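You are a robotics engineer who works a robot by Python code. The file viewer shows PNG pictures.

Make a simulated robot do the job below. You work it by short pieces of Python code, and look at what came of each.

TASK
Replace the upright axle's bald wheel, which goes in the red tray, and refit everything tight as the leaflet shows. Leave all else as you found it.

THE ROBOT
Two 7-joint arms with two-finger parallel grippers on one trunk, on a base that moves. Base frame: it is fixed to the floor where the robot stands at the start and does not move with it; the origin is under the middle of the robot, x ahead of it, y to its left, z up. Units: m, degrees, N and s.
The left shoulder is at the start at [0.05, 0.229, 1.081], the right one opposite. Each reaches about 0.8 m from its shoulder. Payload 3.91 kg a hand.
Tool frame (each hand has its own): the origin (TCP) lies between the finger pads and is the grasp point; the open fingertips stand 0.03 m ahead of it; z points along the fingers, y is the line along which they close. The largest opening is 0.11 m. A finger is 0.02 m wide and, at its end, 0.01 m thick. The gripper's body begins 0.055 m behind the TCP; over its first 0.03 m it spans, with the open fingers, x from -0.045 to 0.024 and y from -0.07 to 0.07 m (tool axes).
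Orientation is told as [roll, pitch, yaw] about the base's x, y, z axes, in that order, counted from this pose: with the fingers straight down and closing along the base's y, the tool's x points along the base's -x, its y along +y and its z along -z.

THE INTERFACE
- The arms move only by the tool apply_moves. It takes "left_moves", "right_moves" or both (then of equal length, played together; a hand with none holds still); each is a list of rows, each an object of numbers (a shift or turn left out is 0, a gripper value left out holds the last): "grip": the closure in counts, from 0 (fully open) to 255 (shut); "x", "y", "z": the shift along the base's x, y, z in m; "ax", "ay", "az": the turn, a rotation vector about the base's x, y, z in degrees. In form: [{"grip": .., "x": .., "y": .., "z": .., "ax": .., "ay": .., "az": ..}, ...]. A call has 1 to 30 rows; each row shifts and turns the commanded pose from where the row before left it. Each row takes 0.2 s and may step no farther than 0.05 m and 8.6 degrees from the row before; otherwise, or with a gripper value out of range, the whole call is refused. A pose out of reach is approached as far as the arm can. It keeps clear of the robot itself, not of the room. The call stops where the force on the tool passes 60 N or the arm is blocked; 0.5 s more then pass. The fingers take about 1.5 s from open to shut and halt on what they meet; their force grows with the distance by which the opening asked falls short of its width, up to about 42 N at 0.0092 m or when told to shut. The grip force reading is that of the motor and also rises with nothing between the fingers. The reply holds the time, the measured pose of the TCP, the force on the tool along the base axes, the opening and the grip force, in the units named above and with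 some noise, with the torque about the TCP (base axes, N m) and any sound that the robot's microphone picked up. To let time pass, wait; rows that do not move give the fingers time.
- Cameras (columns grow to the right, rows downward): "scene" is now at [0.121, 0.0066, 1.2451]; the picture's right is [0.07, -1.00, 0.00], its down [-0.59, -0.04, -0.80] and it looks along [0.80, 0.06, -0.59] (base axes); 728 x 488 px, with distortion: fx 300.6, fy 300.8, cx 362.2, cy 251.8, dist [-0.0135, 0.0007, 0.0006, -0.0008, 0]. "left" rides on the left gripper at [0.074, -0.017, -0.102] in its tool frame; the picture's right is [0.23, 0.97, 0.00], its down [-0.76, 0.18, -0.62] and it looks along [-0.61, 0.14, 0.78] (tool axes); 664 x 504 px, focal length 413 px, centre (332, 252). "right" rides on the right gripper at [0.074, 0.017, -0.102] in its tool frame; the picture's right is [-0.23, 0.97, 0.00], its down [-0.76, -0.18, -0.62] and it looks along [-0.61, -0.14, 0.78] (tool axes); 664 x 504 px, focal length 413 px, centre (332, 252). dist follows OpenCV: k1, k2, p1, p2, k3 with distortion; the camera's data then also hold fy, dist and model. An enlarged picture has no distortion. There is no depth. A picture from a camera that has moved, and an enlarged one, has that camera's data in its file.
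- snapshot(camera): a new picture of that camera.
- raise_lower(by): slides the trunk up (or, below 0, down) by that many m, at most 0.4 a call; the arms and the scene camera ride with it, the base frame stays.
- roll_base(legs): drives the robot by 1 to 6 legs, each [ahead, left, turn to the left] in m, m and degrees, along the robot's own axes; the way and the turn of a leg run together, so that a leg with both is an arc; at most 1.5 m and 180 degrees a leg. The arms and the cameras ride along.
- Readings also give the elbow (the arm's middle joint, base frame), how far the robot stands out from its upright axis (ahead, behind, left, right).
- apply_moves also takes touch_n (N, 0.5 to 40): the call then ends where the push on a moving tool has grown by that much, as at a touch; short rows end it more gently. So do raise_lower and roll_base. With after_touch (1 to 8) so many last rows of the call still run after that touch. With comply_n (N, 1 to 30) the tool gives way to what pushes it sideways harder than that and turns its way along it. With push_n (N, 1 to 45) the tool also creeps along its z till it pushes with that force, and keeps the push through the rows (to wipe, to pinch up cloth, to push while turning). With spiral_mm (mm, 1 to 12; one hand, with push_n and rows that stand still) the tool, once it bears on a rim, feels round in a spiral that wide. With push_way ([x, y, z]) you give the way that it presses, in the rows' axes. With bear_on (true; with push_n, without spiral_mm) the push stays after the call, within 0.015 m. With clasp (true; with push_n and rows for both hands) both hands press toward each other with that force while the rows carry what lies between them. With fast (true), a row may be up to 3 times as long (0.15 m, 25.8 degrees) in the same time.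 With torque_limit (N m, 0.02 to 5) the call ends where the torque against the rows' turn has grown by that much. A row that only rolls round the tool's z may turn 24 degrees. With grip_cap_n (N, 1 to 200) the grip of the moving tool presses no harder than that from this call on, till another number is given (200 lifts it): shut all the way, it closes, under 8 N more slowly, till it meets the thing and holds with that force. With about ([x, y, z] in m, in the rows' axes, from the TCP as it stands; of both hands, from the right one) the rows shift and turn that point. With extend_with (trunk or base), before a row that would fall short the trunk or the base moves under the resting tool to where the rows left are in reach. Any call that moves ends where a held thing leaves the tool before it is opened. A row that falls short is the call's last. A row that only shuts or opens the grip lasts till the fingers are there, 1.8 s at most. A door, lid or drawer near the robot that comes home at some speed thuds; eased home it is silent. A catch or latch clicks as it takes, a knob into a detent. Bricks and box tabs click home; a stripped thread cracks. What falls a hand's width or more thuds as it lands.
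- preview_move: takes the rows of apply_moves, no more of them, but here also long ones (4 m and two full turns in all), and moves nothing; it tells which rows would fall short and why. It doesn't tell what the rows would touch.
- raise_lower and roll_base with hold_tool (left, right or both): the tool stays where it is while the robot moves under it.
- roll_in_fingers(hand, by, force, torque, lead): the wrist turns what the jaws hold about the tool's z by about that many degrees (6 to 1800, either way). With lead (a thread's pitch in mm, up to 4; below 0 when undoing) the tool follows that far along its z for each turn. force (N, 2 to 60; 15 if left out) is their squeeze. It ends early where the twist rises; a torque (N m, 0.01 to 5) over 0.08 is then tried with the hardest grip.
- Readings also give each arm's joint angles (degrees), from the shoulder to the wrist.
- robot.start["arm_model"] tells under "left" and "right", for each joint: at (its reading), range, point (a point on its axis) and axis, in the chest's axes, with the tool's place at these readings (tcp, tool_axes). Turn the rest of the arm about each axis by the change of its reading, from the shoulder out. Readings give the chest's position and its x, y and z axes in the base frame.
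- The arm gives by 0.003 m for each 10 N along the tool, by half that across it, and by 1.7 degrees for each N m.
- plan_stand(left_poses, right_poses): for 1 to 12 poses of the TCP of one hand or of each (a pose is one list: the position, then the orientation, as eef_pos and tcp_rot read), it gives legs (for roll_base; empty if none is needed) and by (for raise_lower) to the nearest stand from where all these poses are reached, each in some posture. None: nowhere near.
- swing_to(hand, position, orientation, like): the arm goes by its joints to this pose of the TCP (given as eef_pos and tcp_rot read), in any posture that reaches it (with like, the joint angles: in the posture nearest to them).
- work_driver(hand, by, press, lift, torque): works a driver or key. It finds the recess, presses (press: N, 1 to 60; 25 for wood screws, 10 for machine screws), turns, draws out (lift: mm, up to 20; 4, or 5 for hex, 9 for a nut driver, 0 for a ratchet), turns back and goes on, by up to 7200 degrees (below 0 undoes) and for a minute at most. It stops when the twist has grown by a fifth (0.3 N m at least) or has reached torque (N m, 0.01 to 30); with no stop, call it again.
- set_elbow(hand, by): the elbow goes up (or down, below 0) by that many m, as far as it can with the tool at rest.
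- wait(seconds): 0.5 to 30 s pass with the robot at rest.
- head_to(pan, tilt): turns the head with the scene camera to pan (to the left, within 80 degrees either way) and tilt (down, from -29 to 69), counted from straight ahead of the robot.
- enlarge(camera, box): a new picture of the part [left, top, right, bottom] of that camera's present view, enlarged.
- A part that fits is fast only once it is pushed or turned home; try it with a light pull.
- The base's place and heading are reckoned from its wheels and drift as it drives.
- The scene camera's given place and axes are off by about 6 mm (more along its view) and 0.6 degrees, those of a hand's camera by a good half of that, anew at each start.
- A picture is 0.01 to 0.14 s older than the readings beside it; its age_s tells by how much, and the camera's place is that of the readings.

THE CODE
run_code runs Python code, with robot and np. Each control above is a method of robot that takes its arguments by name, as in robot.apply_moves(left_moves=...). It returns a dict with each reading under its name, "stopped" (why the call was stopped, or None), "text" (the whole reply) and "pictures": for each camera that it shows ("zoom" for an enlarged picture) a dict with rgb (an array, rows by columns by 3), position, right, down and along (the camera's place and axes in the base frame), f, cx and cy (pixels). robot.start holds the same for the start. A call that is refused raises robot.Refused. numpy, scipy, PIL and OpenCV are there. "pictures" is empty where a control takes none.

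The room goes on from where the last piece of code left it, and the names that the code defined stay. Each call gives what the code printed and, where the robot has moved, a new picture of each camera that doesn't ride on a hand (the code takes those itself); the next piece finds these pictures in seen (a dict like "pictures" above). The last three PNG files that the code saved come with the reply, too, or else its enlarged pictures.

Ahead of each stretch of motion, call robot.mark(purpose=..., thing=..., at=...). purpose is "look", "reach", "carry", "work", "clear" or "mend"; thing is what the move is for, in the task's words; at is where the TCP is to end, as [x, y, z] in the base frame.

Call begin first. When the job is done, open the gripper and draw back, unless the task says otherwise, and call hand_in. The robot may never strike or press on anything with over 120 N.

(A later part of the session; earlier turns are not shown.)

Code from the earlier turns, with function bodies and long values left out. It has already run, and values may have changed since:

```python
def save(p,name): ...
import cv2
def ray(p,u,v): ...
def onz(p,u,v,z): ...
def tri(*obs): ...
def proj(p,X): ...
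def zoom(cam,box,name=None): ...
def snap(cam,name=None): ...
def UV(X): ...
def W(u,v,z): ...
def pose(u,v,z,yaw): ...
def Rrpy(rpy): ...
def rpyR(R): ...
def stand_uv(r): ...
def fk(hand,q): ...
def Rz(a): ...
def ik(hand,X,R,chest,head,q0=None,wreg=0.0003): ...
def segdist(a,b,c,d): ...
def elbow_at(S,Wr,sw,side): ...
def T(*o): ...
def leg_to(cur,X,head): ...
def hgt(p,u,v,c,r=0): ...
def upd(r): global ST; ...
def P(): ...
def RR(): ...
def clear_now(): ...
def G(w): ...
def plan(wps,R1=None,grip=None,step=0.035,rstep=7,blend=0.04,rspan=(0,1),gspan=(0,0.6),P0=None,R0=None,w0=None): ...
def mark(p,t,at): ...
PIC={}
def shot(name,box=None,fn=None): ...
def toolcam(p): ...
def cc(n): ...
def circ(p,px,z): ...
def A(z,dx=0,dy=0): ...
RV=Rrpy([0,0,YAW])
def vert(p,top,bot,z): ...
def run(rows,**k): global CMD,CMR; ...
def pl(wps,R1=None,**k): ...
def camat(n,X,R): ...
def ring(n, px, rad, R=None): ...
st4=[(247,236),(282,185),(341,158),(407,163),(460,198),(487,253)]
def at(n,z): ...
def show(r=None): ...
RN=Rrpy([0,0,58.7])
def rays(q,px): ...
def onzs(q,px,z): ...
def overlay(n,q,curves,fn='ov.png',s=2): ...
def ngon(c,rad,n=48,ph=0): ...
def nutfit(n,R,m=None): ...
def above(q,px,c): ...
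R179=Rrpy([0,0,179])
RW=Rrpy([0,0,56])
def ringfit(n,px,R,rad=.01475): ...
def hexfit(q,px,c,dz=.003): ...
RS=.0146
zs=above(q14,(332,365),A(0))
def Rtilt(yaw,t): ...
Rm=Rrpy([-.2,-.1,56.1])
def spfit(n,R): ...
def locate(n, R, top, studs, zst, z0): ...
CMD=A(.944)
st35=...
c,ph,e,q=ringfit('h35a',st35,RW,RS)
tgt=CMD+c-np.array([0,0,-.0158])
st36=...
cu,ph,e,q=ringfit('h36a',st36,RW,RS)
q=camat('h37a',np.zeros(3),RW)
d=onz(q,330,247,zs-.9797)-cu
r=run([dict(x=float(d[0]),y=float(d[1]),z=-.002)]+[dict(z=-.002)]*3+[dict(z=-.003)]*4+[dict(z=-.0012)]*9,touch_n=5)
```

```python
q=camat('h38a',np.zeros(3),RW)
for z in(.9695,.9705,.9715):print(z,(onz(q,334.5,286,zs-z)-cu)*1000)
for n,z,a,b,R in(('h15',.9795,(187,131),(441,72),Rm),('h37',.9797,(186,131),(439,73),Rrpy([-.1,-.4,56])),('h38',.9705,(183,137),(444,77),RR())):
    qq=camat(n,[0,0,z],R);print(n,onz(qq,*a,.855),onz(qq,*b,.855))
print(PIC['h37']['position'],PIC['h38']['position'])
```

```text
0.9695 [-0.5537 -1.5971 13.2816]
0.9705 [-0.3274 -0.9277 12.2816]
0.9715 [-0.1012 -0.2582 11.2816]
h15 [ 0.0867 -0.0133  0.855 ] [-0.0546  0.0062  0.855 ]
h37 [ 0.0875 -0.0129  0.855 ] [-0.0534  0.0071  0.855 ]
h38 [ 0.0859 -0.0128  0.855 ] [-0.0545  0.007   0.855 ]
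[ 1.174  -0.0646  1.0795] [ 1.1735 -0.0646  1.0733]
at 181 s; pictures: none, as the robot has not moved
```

```python
mark('work','upper wheel',A(.9405)-cu)
r=run([dict(x=-.0002,y=-.0005)]+[dict()]*9,push_n=8,comply_n=1.5)
shot('h39');shot('h39a',[215,120,465,310])
```

```text
t 183.6 stop  | P [1.2017, 0.0069, 0.9561] rot [-0.1, -0.4, 56.2] F [-1.0, -1.1, 7.1] M [0.02, 0.1, -0.02] w 0.0545 gf 21.9 q [41.7, 75.7, -51.5, 63.9, -96.1, 77.2, -108.7] chest z 1.2723 clr 0.122 {'left_mean force': [-0.52, -0.27, 3.92], 'right_mean force': [0.1, -0.13, -0.18], "left joints allow a turn about the tool's z of": [60.0, -280.0]}
   meas-cmd mm [  0.6   0.8 -14.4] [-0.1 -0.2  0.2]
at 184 s; pictures: scene, h39.png, h39a.png
```

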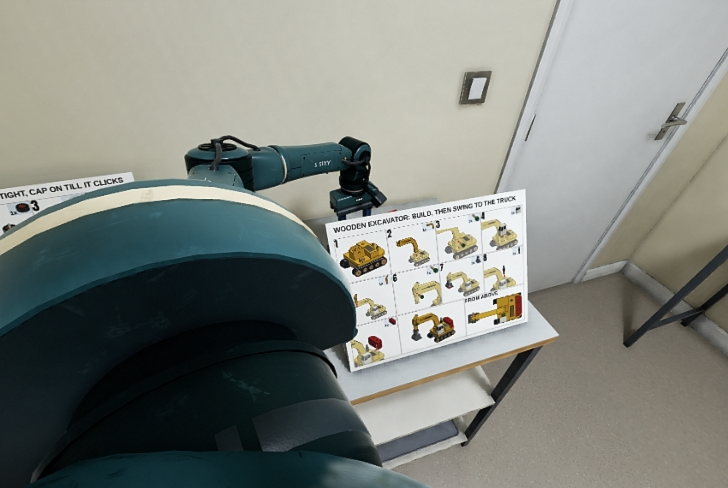

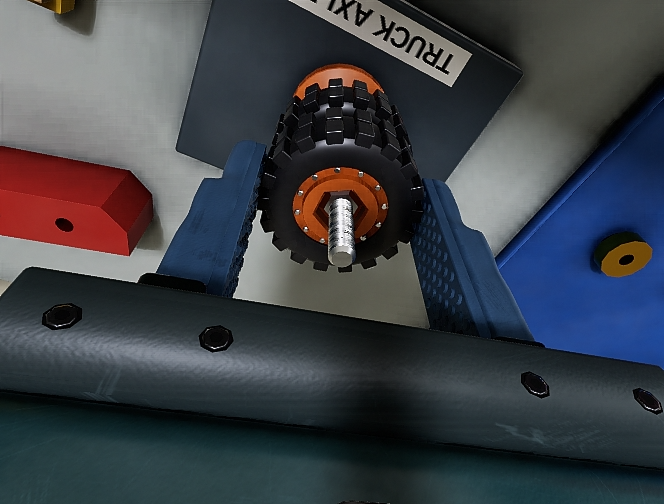

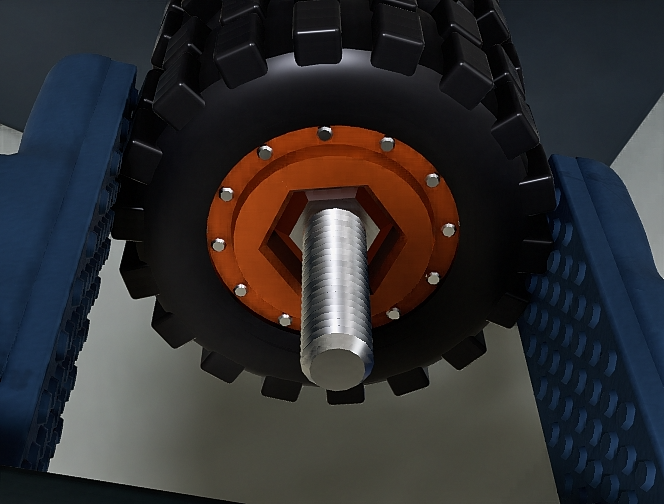

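```python
mark('clear','upper wheel',A(1.02))
r=run([dict(grip=G(.07))]);shot('h39b',[215,120,465,310])
CMD=A(P()[2],-.0005,-.0005);CMR=RR()
R119=Rrpy([0,0,149.2])
mark('reach','nut',at('nut',.90))
rows=pl([A(1.055),at('nut',1.03),at('nut',.90)],R119,grip=.044,gspan=(.3,1),step=.04,rstep=8.4,blend=[.035,.1],rspan=(.1,.97))
print(len(rows),robot.preview_move(left_moves=rows)['text'])
r=run(rows)
shot('h40');shot('h40a',[230,80,430,232])
```

```text
t 184.9 stop  | P [1.2018, 0.007, 0.9562] rot [0.0, -0.4, 56.0] F [0.4, -0.2, 0.0] M [-0.03, 0.01, 0.0] w 0.0697 gf 0.1 q [41.7, 75.9, -51.5, 64.2, -96.1, 77.3, -108.6] chest z 1.2731 clr 0.123 {'left_mean force': [-0.11, 0.04, -0.04], 'right_mean force': [0.01, 0.08, 0.0], "left joints allow a turn about the tool's z of": [60.0, -280.0]}
   meas-cmd mm [0.1 0.1 0.1] [ 0.1  0.1 -0.2]
15 every row is in reach
t 188.3 stop  | P [1.0664, 0.1567, 0.8951] rot [-0.1, 0.3, 149.3] F [0.3, 0.1, 0.5] M [-0.02, -0.01, -0.01] w 0.0435 gf 0.0 q [29.4, 97.7, -82.0, 72.7, -60.3, 43.8, -37.7] chest z 1.2731 clr 0.198 {"left joints allow a turn about the tool's z of": [130.0, -210.0]}
   meas-cmd mm [ 0.8 -0.3 -4.9] [-0.1 -0.3  0.1]
at 188 s; pictures: scene, h39b.png, h40.png, h40a.png
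```

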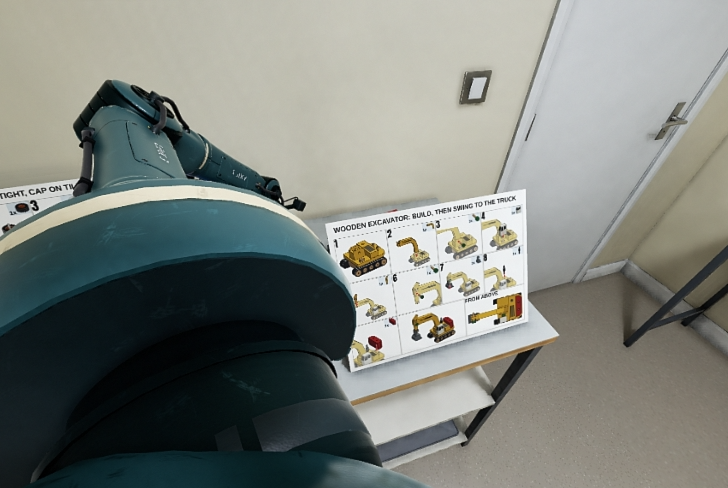

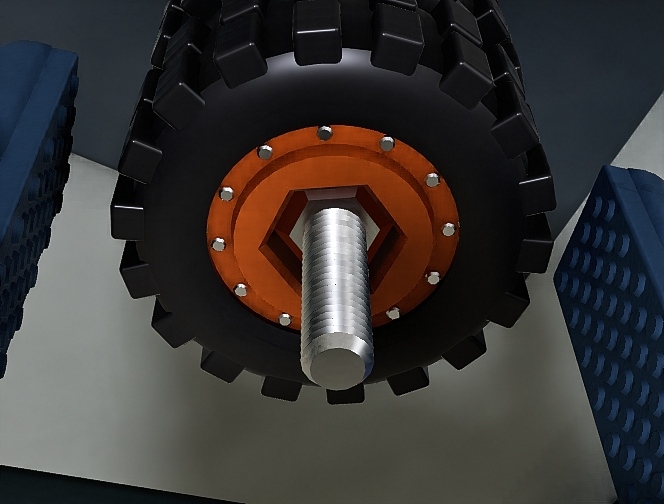

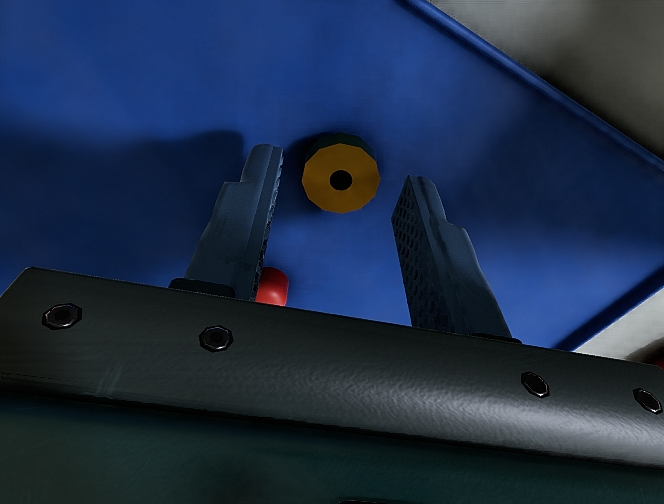

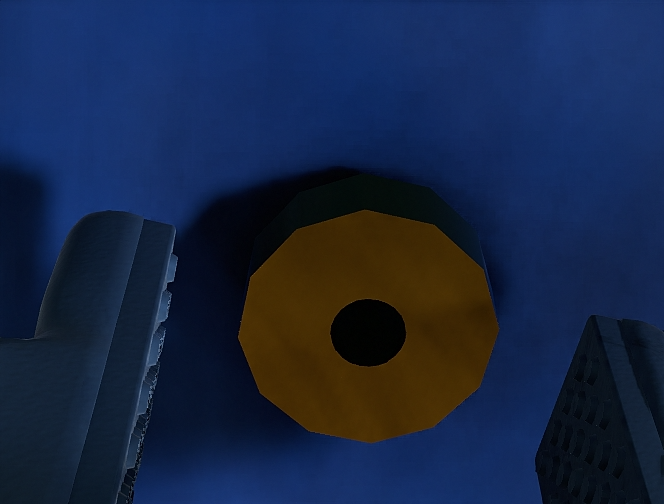

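```python
dark=lambda h:(h[...,0]>=12)&(h[...,0]<=28)&(h[...,1]>170)&(h[...,2]>30)
print('ref',nutfit('h12b',R179,dark)[:3])
c,ph,e,q=nutfit('h40a',R119,dark);print(c,ph,e)
CMD=P()
tgt=CMD+c-np.array([0,0,-.0222])
mark('reach','nut',tgt)
CMR=RR()
r=run(pl([tgt],R119,grip=.038,step=.012)+[dict(grip=255)],grip_cap_n=25)
shot('h41a',[230,100,430,252]);cn,ph,e,q=nutfit('h41a',R119,dark);print(cn,ph,e)
```

```text
ref (array([-0.0014, -0.0003, -0.0249]), np.float64(14.083969598791967), np.float64(0.048240583623434044))
[-0.0029  0.0005 -0.0393] 14.315793513654956 0.039231711865110944
t 190.0 stop  | P [1.0642, 0.158, 0.8796] rot [0.0, -0.2, 149.4] F [0.1, 0.2, -0.3] M [-0.01, 0.0, 0.0] w 0.0286 gf 24.2 q [28.6, 95.5, -82.8, 70.8, -59.7, 42.9, -38.3] chest z 1.2731 clr 0.195 {"left joints allow a turn about the tool's z of": [130.0, -210.0]}
   meas-cmd mm [0.7 0.8 1.6] [0.1 0.2 0.2]
[-0.0003 -0.0001 -0.0234] 14.24638324474336 0.06232531967173896
at 190 s; pictures: scene, h41a.png
```

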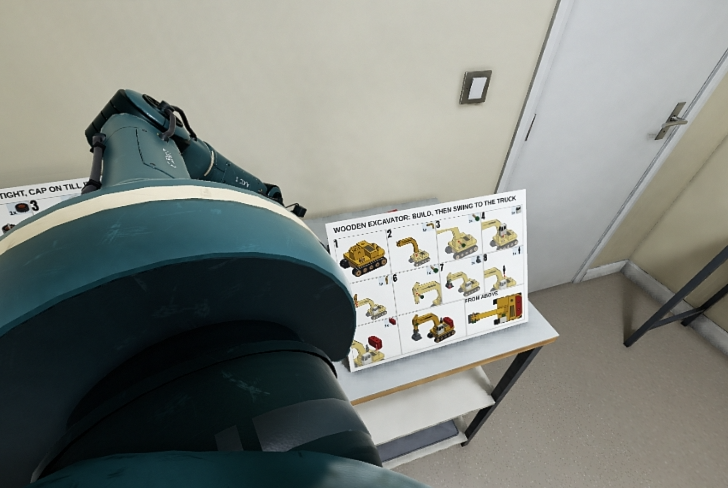

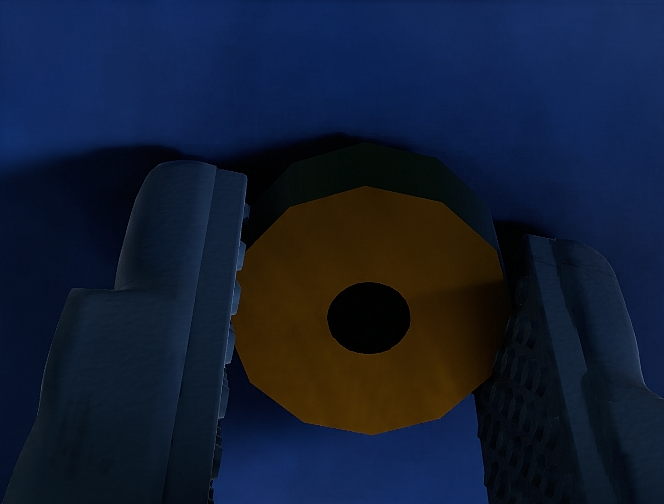

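```python
CMD=np.array([1.0639,.1577,.8792])
R239=Rrpy([0,0,239])
mark('carry','nut',A(.9855))
rows=pl([CMD+[0,0,.15],A(1.045),A(1.0085)],R239,step=.035,rstep=8.4,blend=[.1,.025],rspan=(.04,.95))
print(len(rows),robot.preview_move(left_moves=rows)['text'])
r=run(rows)
shot('h42');shot('h42a',[230,80,430,232])
```

```text
14 every row is in reach
t 193.2 stop  | P [1.2006, 0.0052, 1.0084] rot [0.0, 0.0, -121.1] F [0.3, 0.7, -0.9] M [-0.02, -0.01, -0.02] w 0.0286 gf 23.6 q [34.7, 76.3, -33.3, 67.9, -101.2, 87.7, 74.8] chest z 1.2729 clr 0.138 {"left joints allow a turn about the tool's z of": [240.0, -100.0]}
   meas-cmd mm [-1.6 -1.8 -0.1] [-0.  -0.  -0.1]
at 193 s; pictures: scene, h42.png, h42a.png
```

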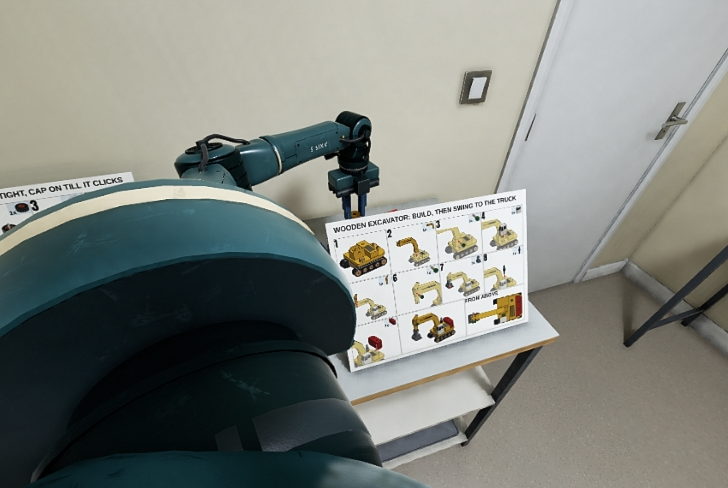

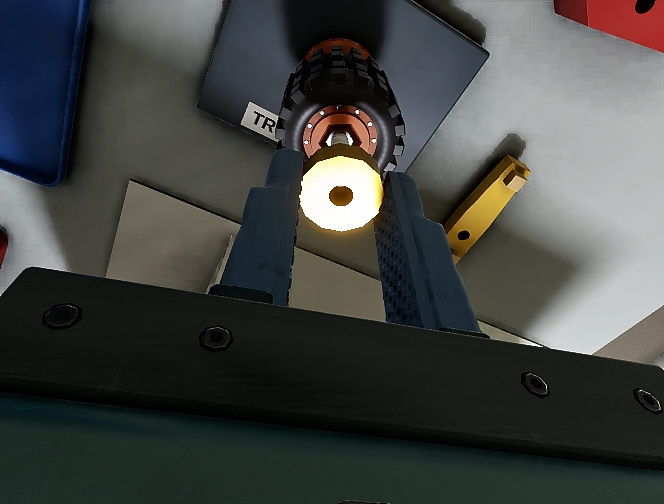

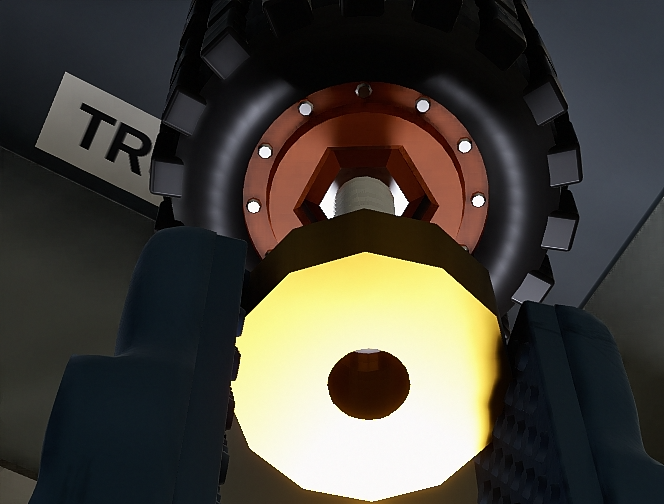

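```python
st42=[(254,206),(265,151),(306,108),(364,91),(423,105),(465,146),(479,201)]
loc=locate('h42a',RR(),None,st42,.9405,1.0084);print(loc,ringfit('h42a',st42,RR(),RS)[:3])
cn2=nutfit('h42a',RR(),lambda h:h[...,2]>170)[0];print(cn2)
print('check h10',locate('h10a',Rrpy([-.2,.5,-101]),None,[(240,206),(274,153),(335,124),(404,127),(459,162),(487,217)],.9405,.9811),'h11',locate('h11a',Rrpy([-.4,.8,-51.1]),None,[(262,142),(313,104),(379,96),(439,121),(476,171)],.9405,.9895),'h8',locate('h8a',Rrpy([-.3,-.1,58.8]),None,[(250,264),(294,216),(361,198),(430,213),(479,257),(497,316)],.9405,.9782))
```

```text
[-0.0008 -0.0003  1.0082] (array([ 0.0008,  0.0006, -0.067 ]), np.float64(13.5), np.float64(0.03))
[ 0.0002  0.0001 -0.0225]
check h10 [0.0005 0.0001 0.9813] h11 [0.0002 0.0006 0.9895] h8 [-0.0002 -0.0002  0.978 ]
at 193 s; pictures: none, as the robot has not moved
```

```python
CMD=A(1.0083,-.0008,-.0003)
r=run([dict(x=.0008,y=.0003,z=-.0015)]+[dict(z=-.0015)]*5+[dict(z=-.003)]*4+[dict(z=-.001)]*9,touch_n=4)
shot('h43');shot('h43a',[230,80,430,232])
```

```text
t 195.0 stop stopped in row 7 (left hand): the force on the tool changed by as much as was asked; the commanded pose now lies on the row's line, as far along as the tool got | P [1.2022, 0.008, 1.002] rot [0.0, 0.0, -121.1] F [-0.3, -0.6, 0.5] M [0.01, 0.03, 0.03] w 0.0286 gf 23.8 q [34.7, 75.8, -33.4, 67.0, -101.5, 87.3, 74.2] chest z 1.2728 clr 0.136 {"left joints allow a turn about the tool's z of": [240.0, -100.0]}
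   meas-cmd mm [ 0.   1.  23.7] [-0.  -0.  -0.1]
at 195 s; pictures: scene, h43.png, h43a.png
```

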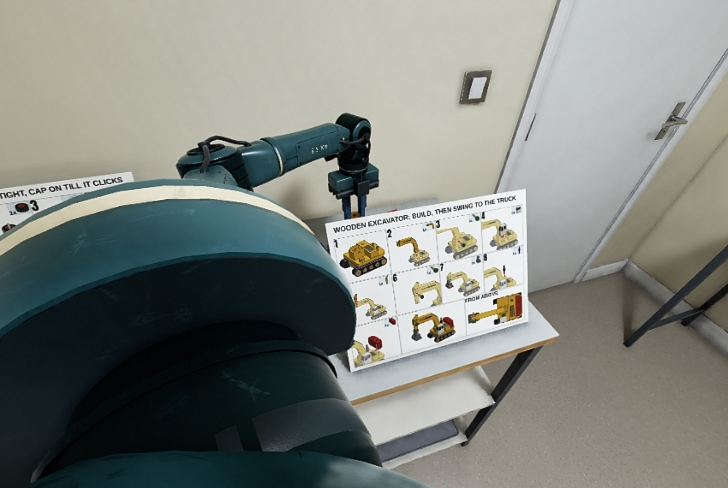

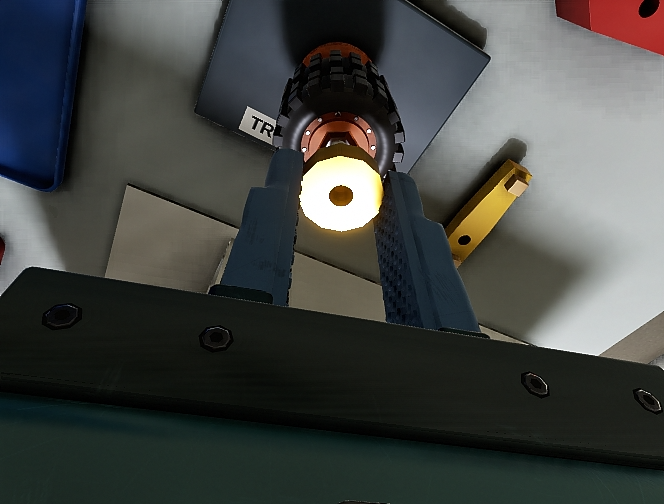

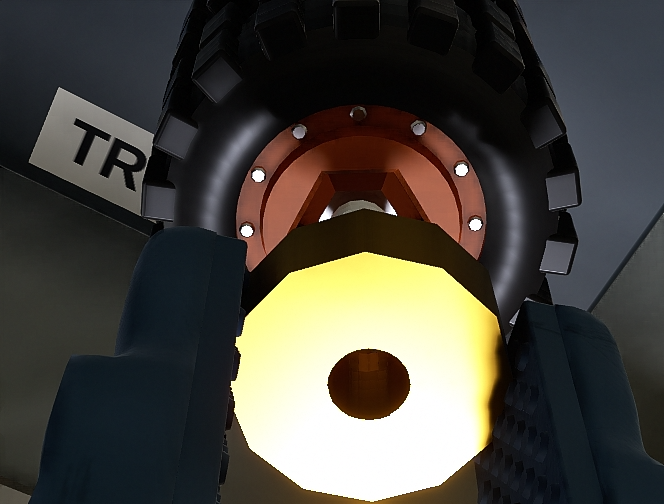

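```python
st43=[(247,230),(259,175),(299,131),(358,114),(419,128),(461,169),(475,224)]
loc=locate('h43a',RR(),None,st43,.9405,1.002);print(loc)
mark('work','nut',A(.9845))
r=run([dict(x=float(-loc[0]*.7),y=float(-loc[1]*.7))]+[dict()]*11,push_n=5,comply_n=1)
shot('h44');shot('h44a',[230,80,430,232])
```

```text
[0.0001 0.0001 1.0023]
t 197.8 stop  | P [1.2013, 0.0053, 0.9842] rot [0.1, -0.1, -121.3] F [-3.3, -0.5, 2.7] M [-0.06, 0.12, 0.0] w 0.0286 gf 23.7 q [33.2, 74.6, -34.1, 65.8, -101.7, 84.9, 73.8] chest z 1.2738 clr 0.127 {'left_mean force': [-0.71, -0.31, 0.19], 'right_mean force': [-0.06, -0.09, 0.17], "left joints allow a turn about the tool's z of": [240.0, -100.0]}
   meas-cmd mm [ -0.8  -2.7 -17.8] [-0.1 -0.  -0.2]
at 198 s; pictures: scene, h44.png, h44a.png
```

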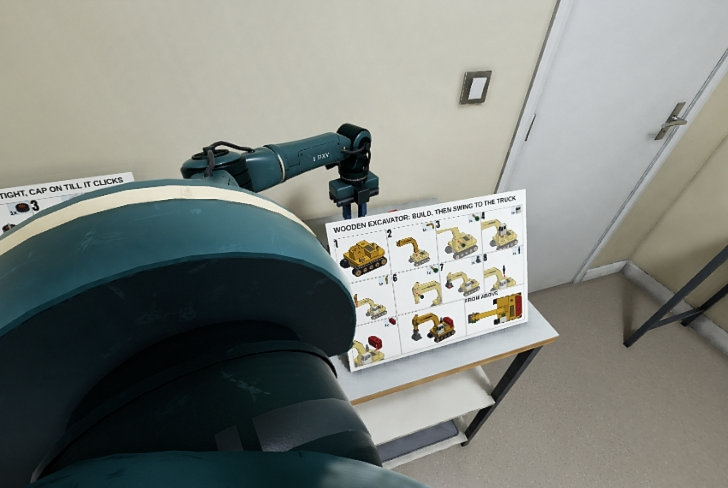

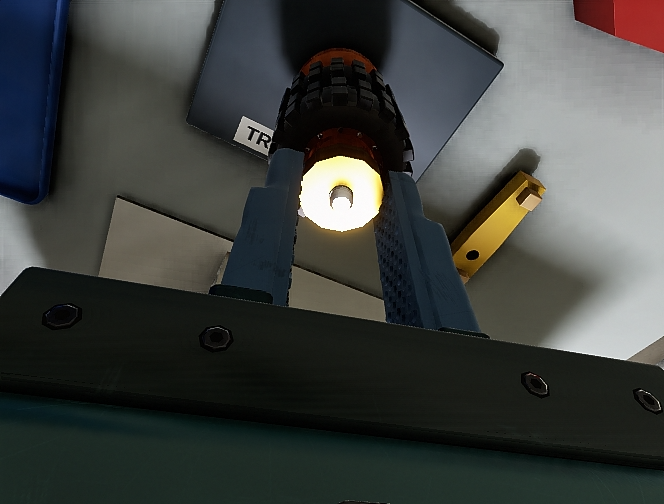

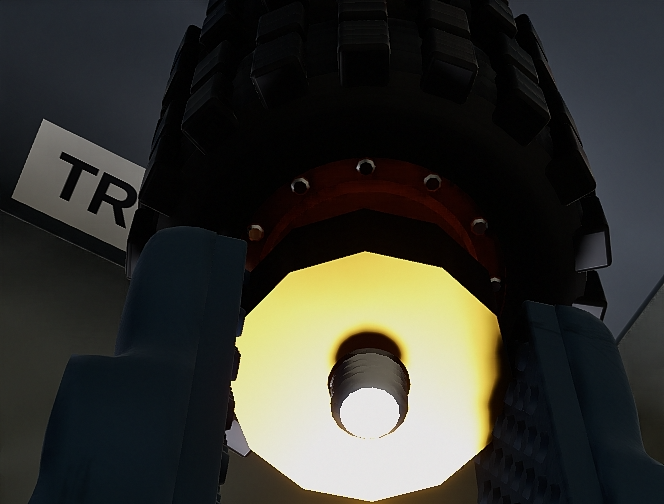

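```python
mark('work','nut',A(.9835))
r=run([dict(x=-.0004,az=-6)]+[dict(az=-14)]+[dict(az=-20)]*8,push_n=4,torque_limit=.3)
shot('h45a',[230,100,430,252])
```

```text
t 200.3 stop  | P [1.2028, 0.0068, 0.9833] rot [-0.1, -0.2, 58.9] F [1.2, 2.4, 0.4] M [0.03, 0.08, 0.02] w 0.0286 gf 23.3 q [36.8, 76.1, -40.2, 66.1, -99.4, 83.0, -105.6] chest z 1.2719 clr 0.13 {"left joints allow a turn about the tool's z of": [60.0, -280.0]}
   meas-cmd mm [ 1.9  1.5 -0.9] [-0.  -0.2  0.2]
at 200 s; pictures: scene, h45a.png
```

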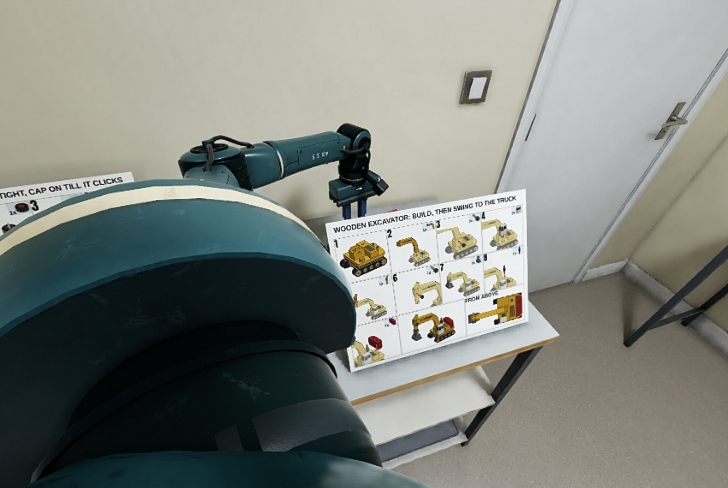

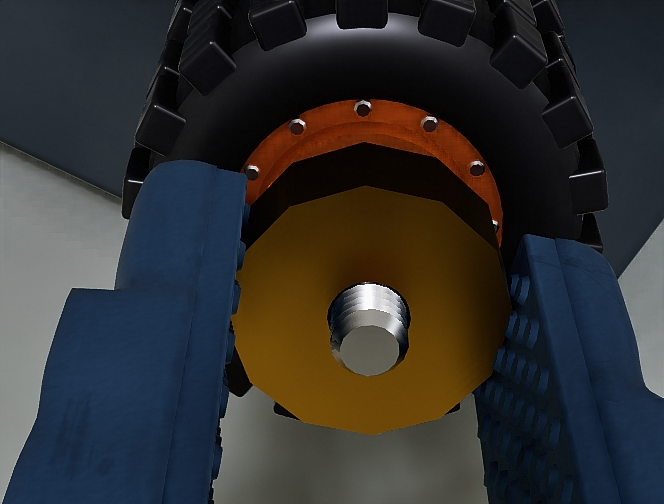

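```python
mark('work','nut',A(.9795))
r=upd(robot.roll_in_fingers(hand='left',by=1140,force=20,lead=1.25));show(r)
shot('h46');shot('h46a',[230,100,430,252])
```

```text
t 248.2 stop  | P [1.2025, 0.0065, 0.9775] rot [-0.9, 0.3, 178.5] F [-0.6, -0.8, -0.5] M [0.0, -0.01, -0.01] w 0.0444 gf 0.2 q [35.9, 75.6, -39.4, 66.3, -100.5, 82.9, 14.3] chest z 1.2719 clr 0.127 {'left_mean force': [0.16, -0.2, -0.25], 'right_mean force': [-0.15, 0.13, -0.16], 'fingers rolled': 1140.0, 'strokes': 8}
at 248 s; pictures: scene, h46.png, h46a.png
```

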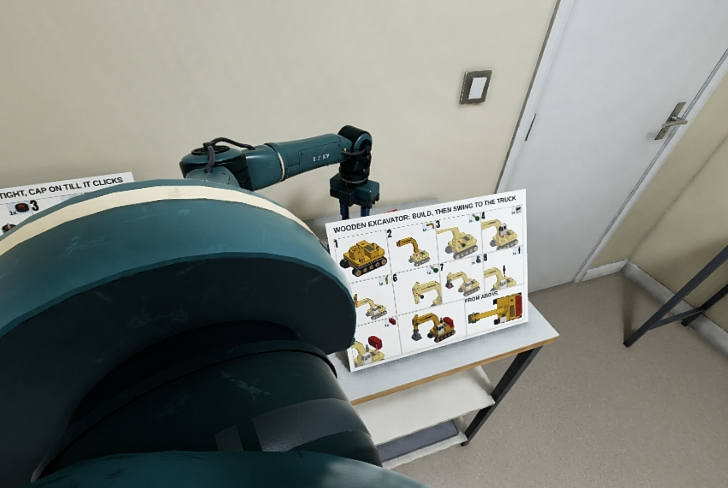

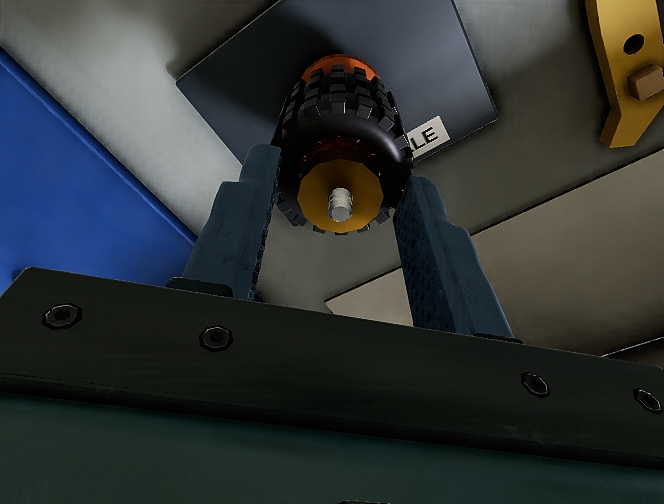

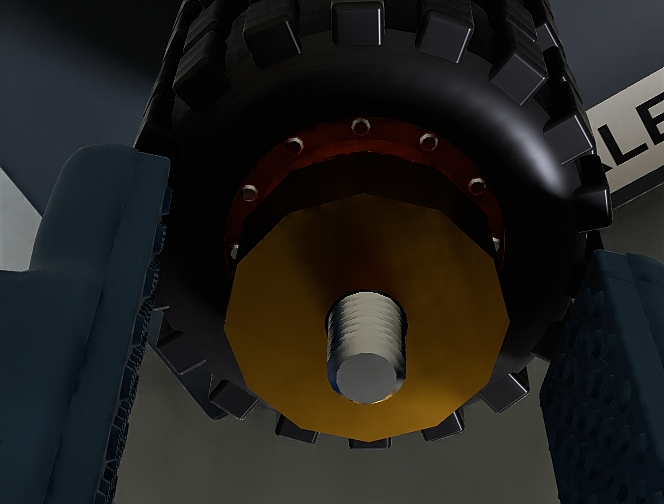

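```python
def holec(n,R,px):
    q=camat(n,np.zeros(3),R);return q,circ(q,px,-.0222)[0]
q,c=holec('h46a',RR(),[(224,325),(509,319),(363,194),(369,441)]);print(c,above(q,(366,378),c))
q,c8=holec('h8a',RN,[(363,262),(327,393),(408,393)][:1]+[(289,280),(438,277),(492,326),(300,494),(441,489)]);print(c8,above(q,(368,450),c8))
loc=locate('h46a',RR(),None,[(248,192),(293,146),(361,127),(429,142),(477,186)],.9405,.9775);print(loc)
CMD=A(loc[2],loc[0],loc[1]);CMR=RR()
rows=pl([A(.9785)],Rrpy([0,0,185]),step=.004,rstep=8)+[dict(az=21)]*4+[dict(grip=255)]
mark('work','nut',A(.978))
r=run(rows,grip_cap_n=200)
r=run([dict(az=-12,z=-.00004)]*22,torque_limit=.15)
shot('h47');shot('h47a',[230,100,430,252])
```

```text
[-0.0003  0.0004 -0.0222] 0.010129580637806102
[ 0.0003  0.0004 -0.0222] 0.010887504491832112
[-0.0006 -0.0008  0.9777]
t 250.3 stop  | P [1.2026, 0.0075, 0.9805] rot [-0.2, -0.1, -90.9] F [-3.0, -1.1, -0.3] M [0.01, 0.07, 0.0] w 0.0281 gf 41.9 q [34.7, 74.9, -36.7, 65.2, -100.8, 84.1, 103.8] chest z 1.2719 clr 0.126 {"left joints allow a turn about the tool's z of": [270.0, -70.0]}
   meas-cmd mm [0.4 0.5 2. ] [-0.1  0.2  0.1]
t 252.9 stop stopped in row 11 (left hand): the torque grew by the amount asked; the commanded pose is now the measured one | P [1.2031, 0.0064, 0.9802] rot [-0.2, 0.0, 158.5] F [-0.7, -0.8, -0.7] M [-0.01, -0.01, -0.23] w 0.0281 gf 42.0 q [36.6, 75.6, -40.1, 65.7, -99.7, 82.9, -6.1] chest z 1.2719 clr 0.127 {"left joints allow a turn about the tool's z of": [160.0, -180.0]}
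   meas-cmd mm [ 0.9 -0.6  2.6] [ -0.   -0.3 153.5]
at 253 s; pictures: scene, h47.png, h47a.png
```

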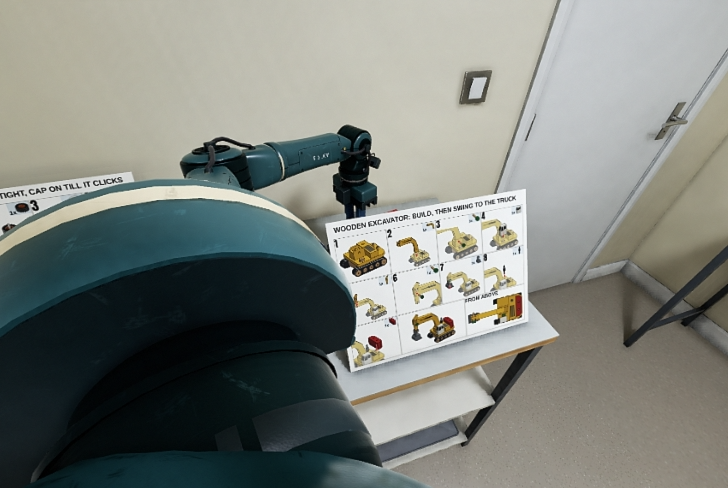

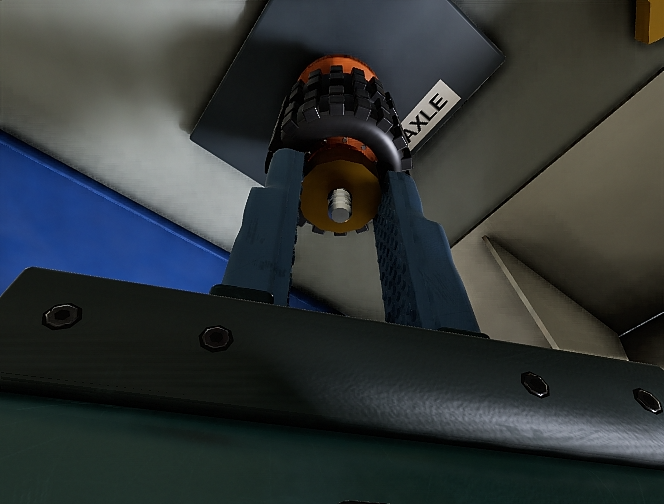

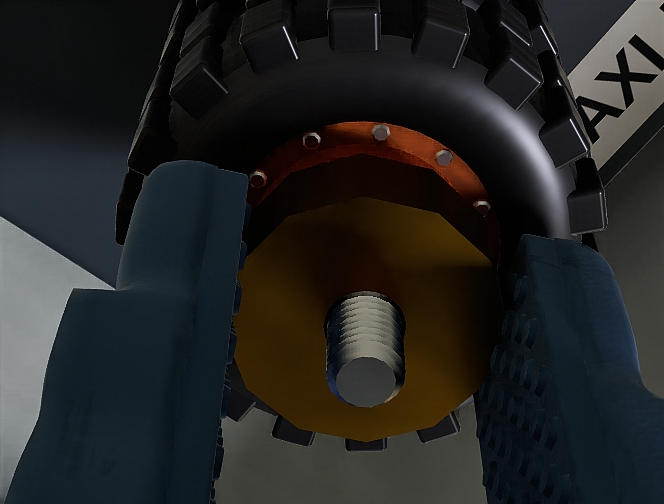

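```python
for i in range(3):
    r=run([dict(az=-1.5)]*3,torque_limit=.75 if i==0 else .35)
    if r['stopped'] or r['left_wrist_torque'][2]>.42: break
shot('h48');shot('h48a',[230,100,430,252])
```

```text
t 253.8 stop  | P [1.2031, 0.0064, 0.9802] rot [-0.3, 0.2, 155.3] F [-1.0, -0.9, 0.1] M [0.04, 0.0, 0.29] w 0.0281 gf 42.0 q [36.6, 75.6, -40.1, 65.7, -99.6, 82.8, -9.3] chest z 1.2719 clr 0.127 {"left joints allow a turn about the tool's z of": [160.0, -180.0]}
   meas-cmd mm [0. 0. 0.] [ 0.  -0.2  1.3]
t 254.7 stop  | P [1.203, 0.0063, 0.9802] rot [-0.2, 0.1, 150.8] F [0.6, -0.6, 1.0] M [-0.04, -0.01, 0.32] w 0.0281 gf 41.8 q [36.7, 75.7, -40.3, 65.8, -99.6, 82.7, -13.8] chest z 1.2719 clr 0.128 {"left joints allow a turn about the tool's z of": [150.0, -180.0]}
   meas-cmd mm [-0.1 -0.1  0. ] [-0.  -0.1  1.3]
t 255.5 stop  | P [1.203, 0.0062, 0.9802] rot [-0.2, 0.1, 146.4] F [-0.5, -0.4, -0.1] M [-0.02, 0.01, 0.42] w 0.0281 gf 42.1 q [36.7, 75.7, -40.4, 65.8, -99.5, 82.6, -18.1] chest z 1.2719 clr 0.128 {"left joints allow a turn about the tool's z of": [150.0, -190.0]}
   meas-cmd mm [-0.1 -0.2  0. ] [-0.1 -0.1  1.4]
at 255 s; pictures: scene, h48.png, h48a.png
```

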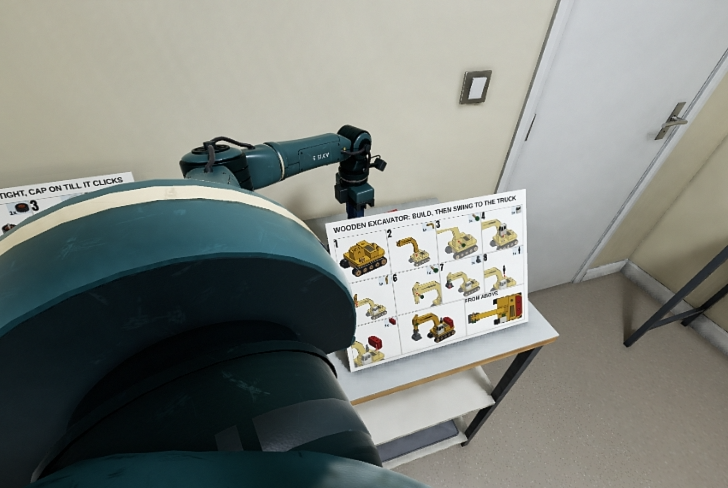

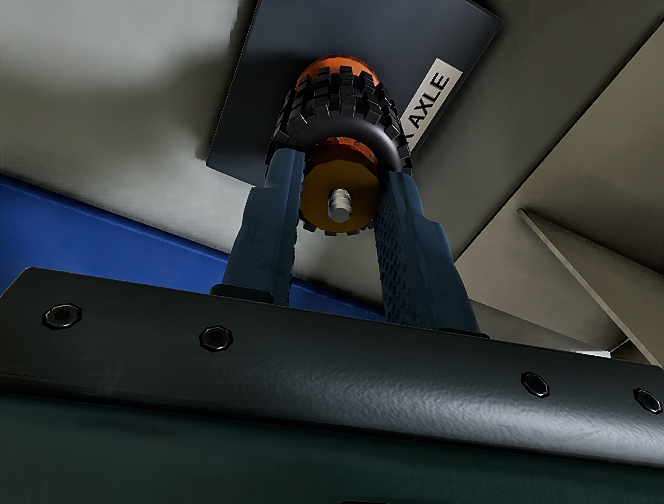

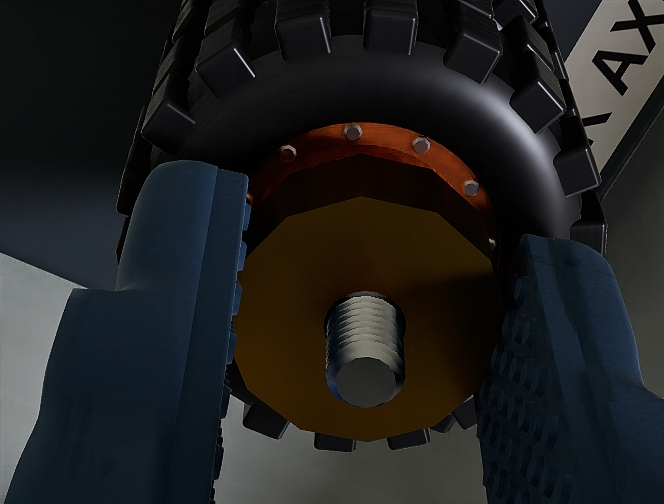

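```python
r=run([dict(az=-1.5)]*3,torque_limit=.2)
shot('h49a',[230,100,430,252])
mark('clear','nut',A(1.015))
r=run([dict(grip=G(.046))])
shot('h49b',[230,100,430,252])
CMD=A(.9802,.0003,-.0003)
mark('reach','red cap',at('cap',.9))
rows=pl([A(1.06),at('cap',1.02),at('cap',.9)],RV,grip=.038,gspan=(.3,1),step=.04,rstep=8.4,blend=[.035,.1],rspan=(.03,.95))
print(len(rows),robot.preview_move(left_moves=rows)['text'])
r=run(rows)
shot('h50');shot('h50a',[230,80,430,232])
```

```text
t 256.6 stop stopped in row 3 (left hand): the torque grew by the amount asked; the commanded pose is now the measured one | P [1.2029, 0.0063, 0.9802] rot [-0.2, 0.2, 143.4] F [0.2, -0.2, 0.8] M [-0.02, 0.04, 0.0] w 0.0282 gf 42.1 q [36.6, 75.8, -40.4, 65.8, -99.2, 82.5, -21.3] chest z 1.2719 clr 0.128 {"left joints allow a turn about the tool's z of": [150.0, -190.0]}
   meas-cmd mm [-0.2 -0.1  0. ] [-0.1 -0.2  2.9]
t 257.1 stop  | P [1.2029, 0.0064, 0.9802] rot [-0.2, 0.2, 143.4] F [-0.6, 0.2, 0.3] M [0.02, -0.01, 0.0] w 0.0465 gf 0.0 q [36.6, 75.8, -40.4, 65.8, -99.2, 82.5, -21.3] chest z 1.2719 clr 0.128 {'left_mean force': [-0.06, 0.0, 0.13], 'right_mean force': [-0.03, 0.09, -0.1], "left joints allow a turn about the tool's z of": [150.0, -190.0]}
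   meas-cmd mm [0.  0.1 0. ] [0. 0. 0.]
15 every row is in reach
t 260.6 stop  | P [1.0129, 0.2106, 0.898] rot [0.2, -0.1, 50.1] F [-0.4, 0.9, -0.1] M [-0.02, 0.05, 0.02] w 0.0382 gf 0.1 q [43.3, 103.1, -102.7, 72.7, -51.9, 41.0, -149.3] chest z 1.2719 clr 0.241 {"left joints allow a turn about the tool's z of": [20.0, -360.0]}
   meas-cmd mm [-0.1  0.1 -2. ] [0.2 0.1 0.1]
at 261 s; pictures: scene, h49b.png, h50.png, h50a.png
```

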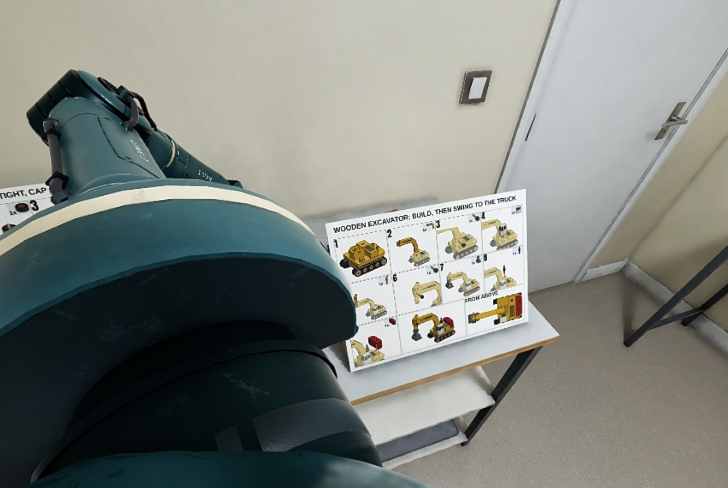

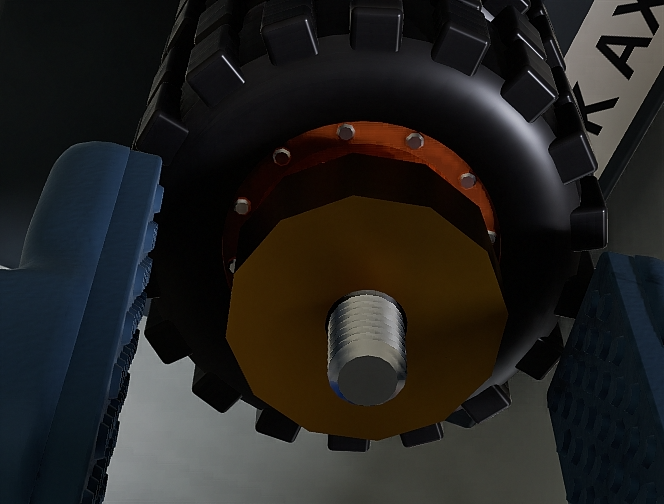

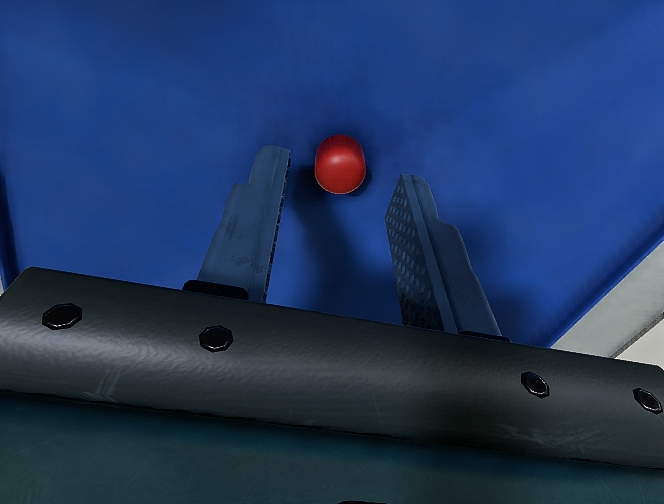

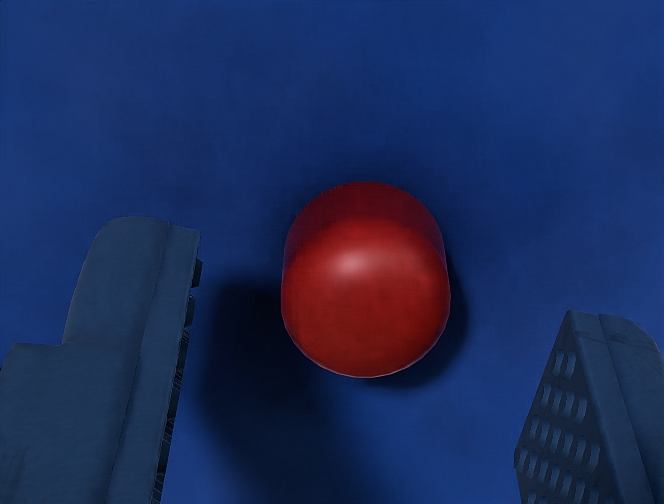

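```python
def capfit(n,R):
    q=camat(n,np.zeros(3),R);im=cv2.GaussianBlur(PIC[n]['rgb'],(3,3),0).astype(int)
    m=((im[...,0]>25)&(im[...,0]>im[...,2]*1.1)&(im[...,0]>im[...,1]*1.15)).astype(np.uint8)
    ct=cv2.convexHull(max(cv2.findContours(m,cv2.RETR_EXTERNAL,cv2.CHAIN_APPROX_NONE)[0],key=cv2.contourArea))
    x,y,w,h=cv2.boundingRect(ct);D=rays(q,[(x+w/2,y+h/2)])[0]
    return q,(x,y,w,h),q['position']+D*q['f']*.02/w
for n in('h6b','h50a'):print(capfit(n,RV)[1:])
q=camat('h4a',np.zeros(3),RV);zc=above(q,(367.5,371.5),np.zeros(3));print(zc,onz(q,367.5,371.5,zc))
print(onz(camat('h6b',np.zeros(3),RV),360.5,367.5,zc))
d=onz(camat('h50a',np.zeros(3),RV),365.5,280,zc-(.898-.8757));print(d)
CMD=P();tgt=CMD+np.array([d[0],d[1],.8762-.898])
mark('reach','red cap',tgt)
r=run(pl([tgt],grip=.029,step=.012)+[dict(grip=255)],grip_cap_n=35)
shot('h51a',[230,80,430,232])
```

```text
((265, 258, 191, 220), array([-0.0001, -0.0017, -0.0237]))
((280, 182, 171, 196), array([-0.0006, -0.0009, -0.0448]))
-0.025596167794206745 [-0.0001  0.     -0.0256]
[ 0.0004 -0.0007 -0.0256]
[ 0.      0.0006 -0.0479]
t 262.1 stop  | P [1.0126, 0.2117, 0.8774] rot [0.4, 0.0, 50.1] F [0.6, 0.6, 0.5] M [0.02, 0.03, -0.01] w 0.019 gf 33.5 q [43.3, 99.9, -105.9, 69.9, -48.3, 38.8, -151.6] chest z 1.2719 clr 0.236 {"left joints allow a turn about the tool's z of": [20.0, -330.0]}
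   meas-cmd mm [-0.3  0.5  1.2] [0.3 0.3 0.1]
at 262 s; pictures: scene, h51a.png
```

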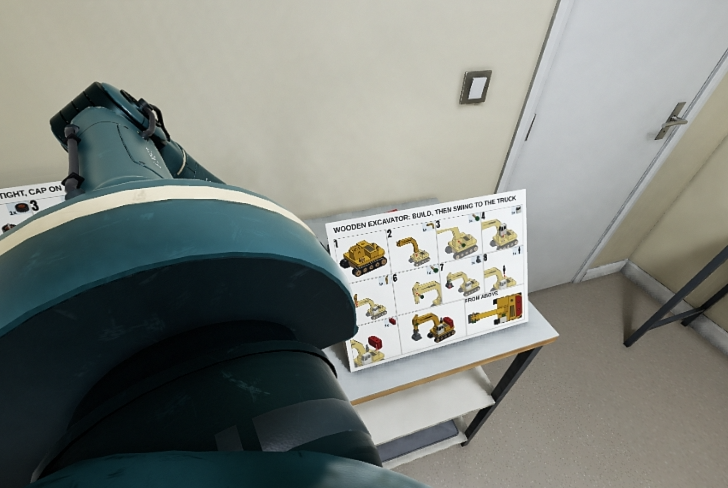

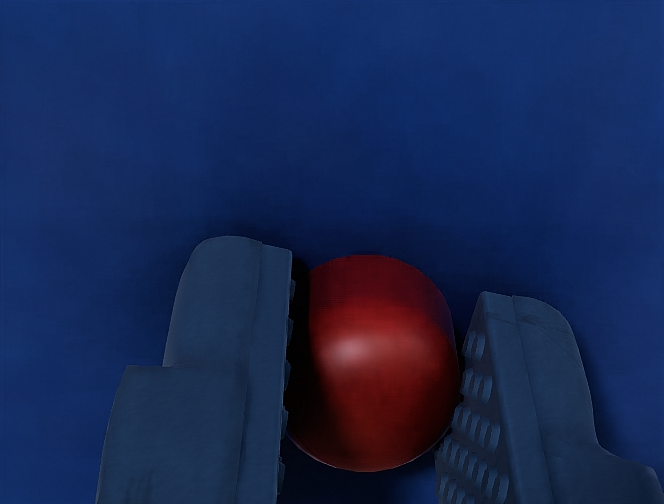

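```python
CMD=np.array([1.0127,.2115,.877])
mark('carry','red cap',A(1.007))
r=run(pl([CMD+[0,0,.15],A(1.045),A(1.007)],step=.035,blend=[.1,.025]))
shot('h52');shot('h52a',[230,80,430,232])
```

```text
t 265.6 stop  | P [1.2038, 0.0058, 1.0078] rot [0.4, 0.0, 50.1] F [-0.3, 0.3, 0.1] M [-0.02, 0.03, -0.01] w 0.0191 gf 33.0 q [42.4, 77.5, -43.9, 66.8, -98.3, 85.9, -114.0] chest z 1.272 clr 0.142 {"left joints allow a turn about the tool's z of": [50.0, -280.0]}
   meas-cmd mm [ 1.6 -1.2  0.8] [0.3 0.3 0.1]
at 266 s; pictures: scene, h52.png, h52a.png
```

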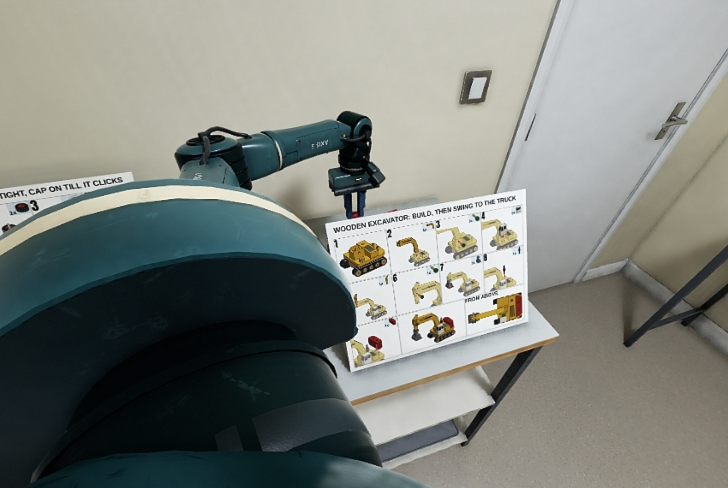

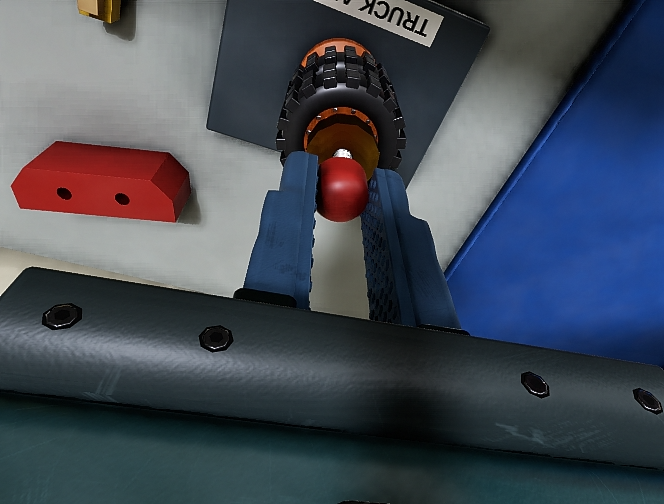

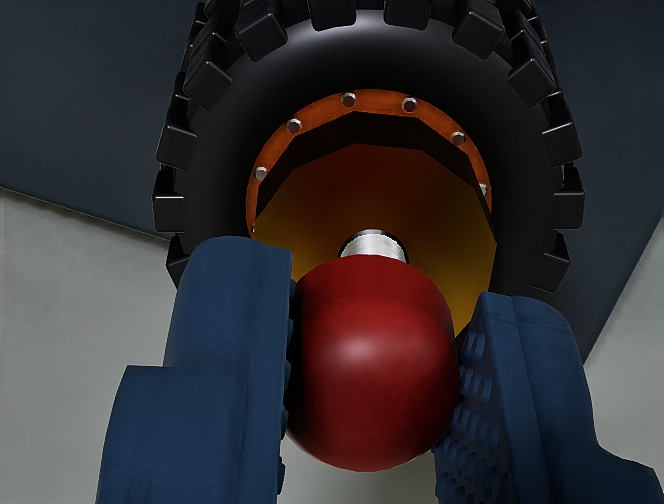

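```python
print(locate('h4a',Rrpy([-.2,.2,50]),None,st4,.9405,.9901))
loc=locate('h52a',RR(),None,[(261,173),(293,125),(348,99),(409,104),(458,138),(484,190)],.9405,1.0078);print(loc)
CMD=A(loc[2],loc[0],loc[1]);CMR=RR()
mark('work','red cap',A(.9915))
r=run(pl([A(1.003)],RV,step=.003))
r=run([dict()]*6,push_n=5,comply_n=1)
shot('h53a',[230,80,430,232])
```

```text
[-0.0002 -0.0002  0.9899]
[ 0.0013 -0.0007  1.0074]
t 266.2 stop  | P [1.2009, 0.007, 1.0026] rot [-0.2, 0.2, 50.2] F [0.1, -0.3, -0.1] M [-0.03, 0.04, 0.0] w 0.0191 gf 32.9 q [41.4, 77.9, -44.0, 67.1, -97.4, 84.7, -114.1] chest z 1.272 clr 0.141 {"left joints allow a turn about the tool's z of": [50.0, -280.0]}
   meas-cmd mm [-1.3  0.  -0.4] [-0.3 -0.   0.2]
t 267.7 stop  | P [1.2014, 0.0068, 0.9938] rot [-0.3, 0.1, 50.2] F [-0.2, 0.0, 3.8] M [0.02, 0.01, 0.0] w 0.0191 gf 32.6 q [40.5, 77.4, -44.3, 66.5, -97.3, 83.2, -114.3] chest z 1.2731 clr 0.137 {'left_mean force': [-0.07, -0.48, 0.59], 'right_mean force': [-0.19, -0.14, 0.12], "left joints allow a turn about the tool's z of": [50.0, -280.0]}
   meas-cmd mm [-0.8 -0.2 -9.2] [-0.3 -0.2  0.2]
at 268 s; pictures: scene, h53a.png
```

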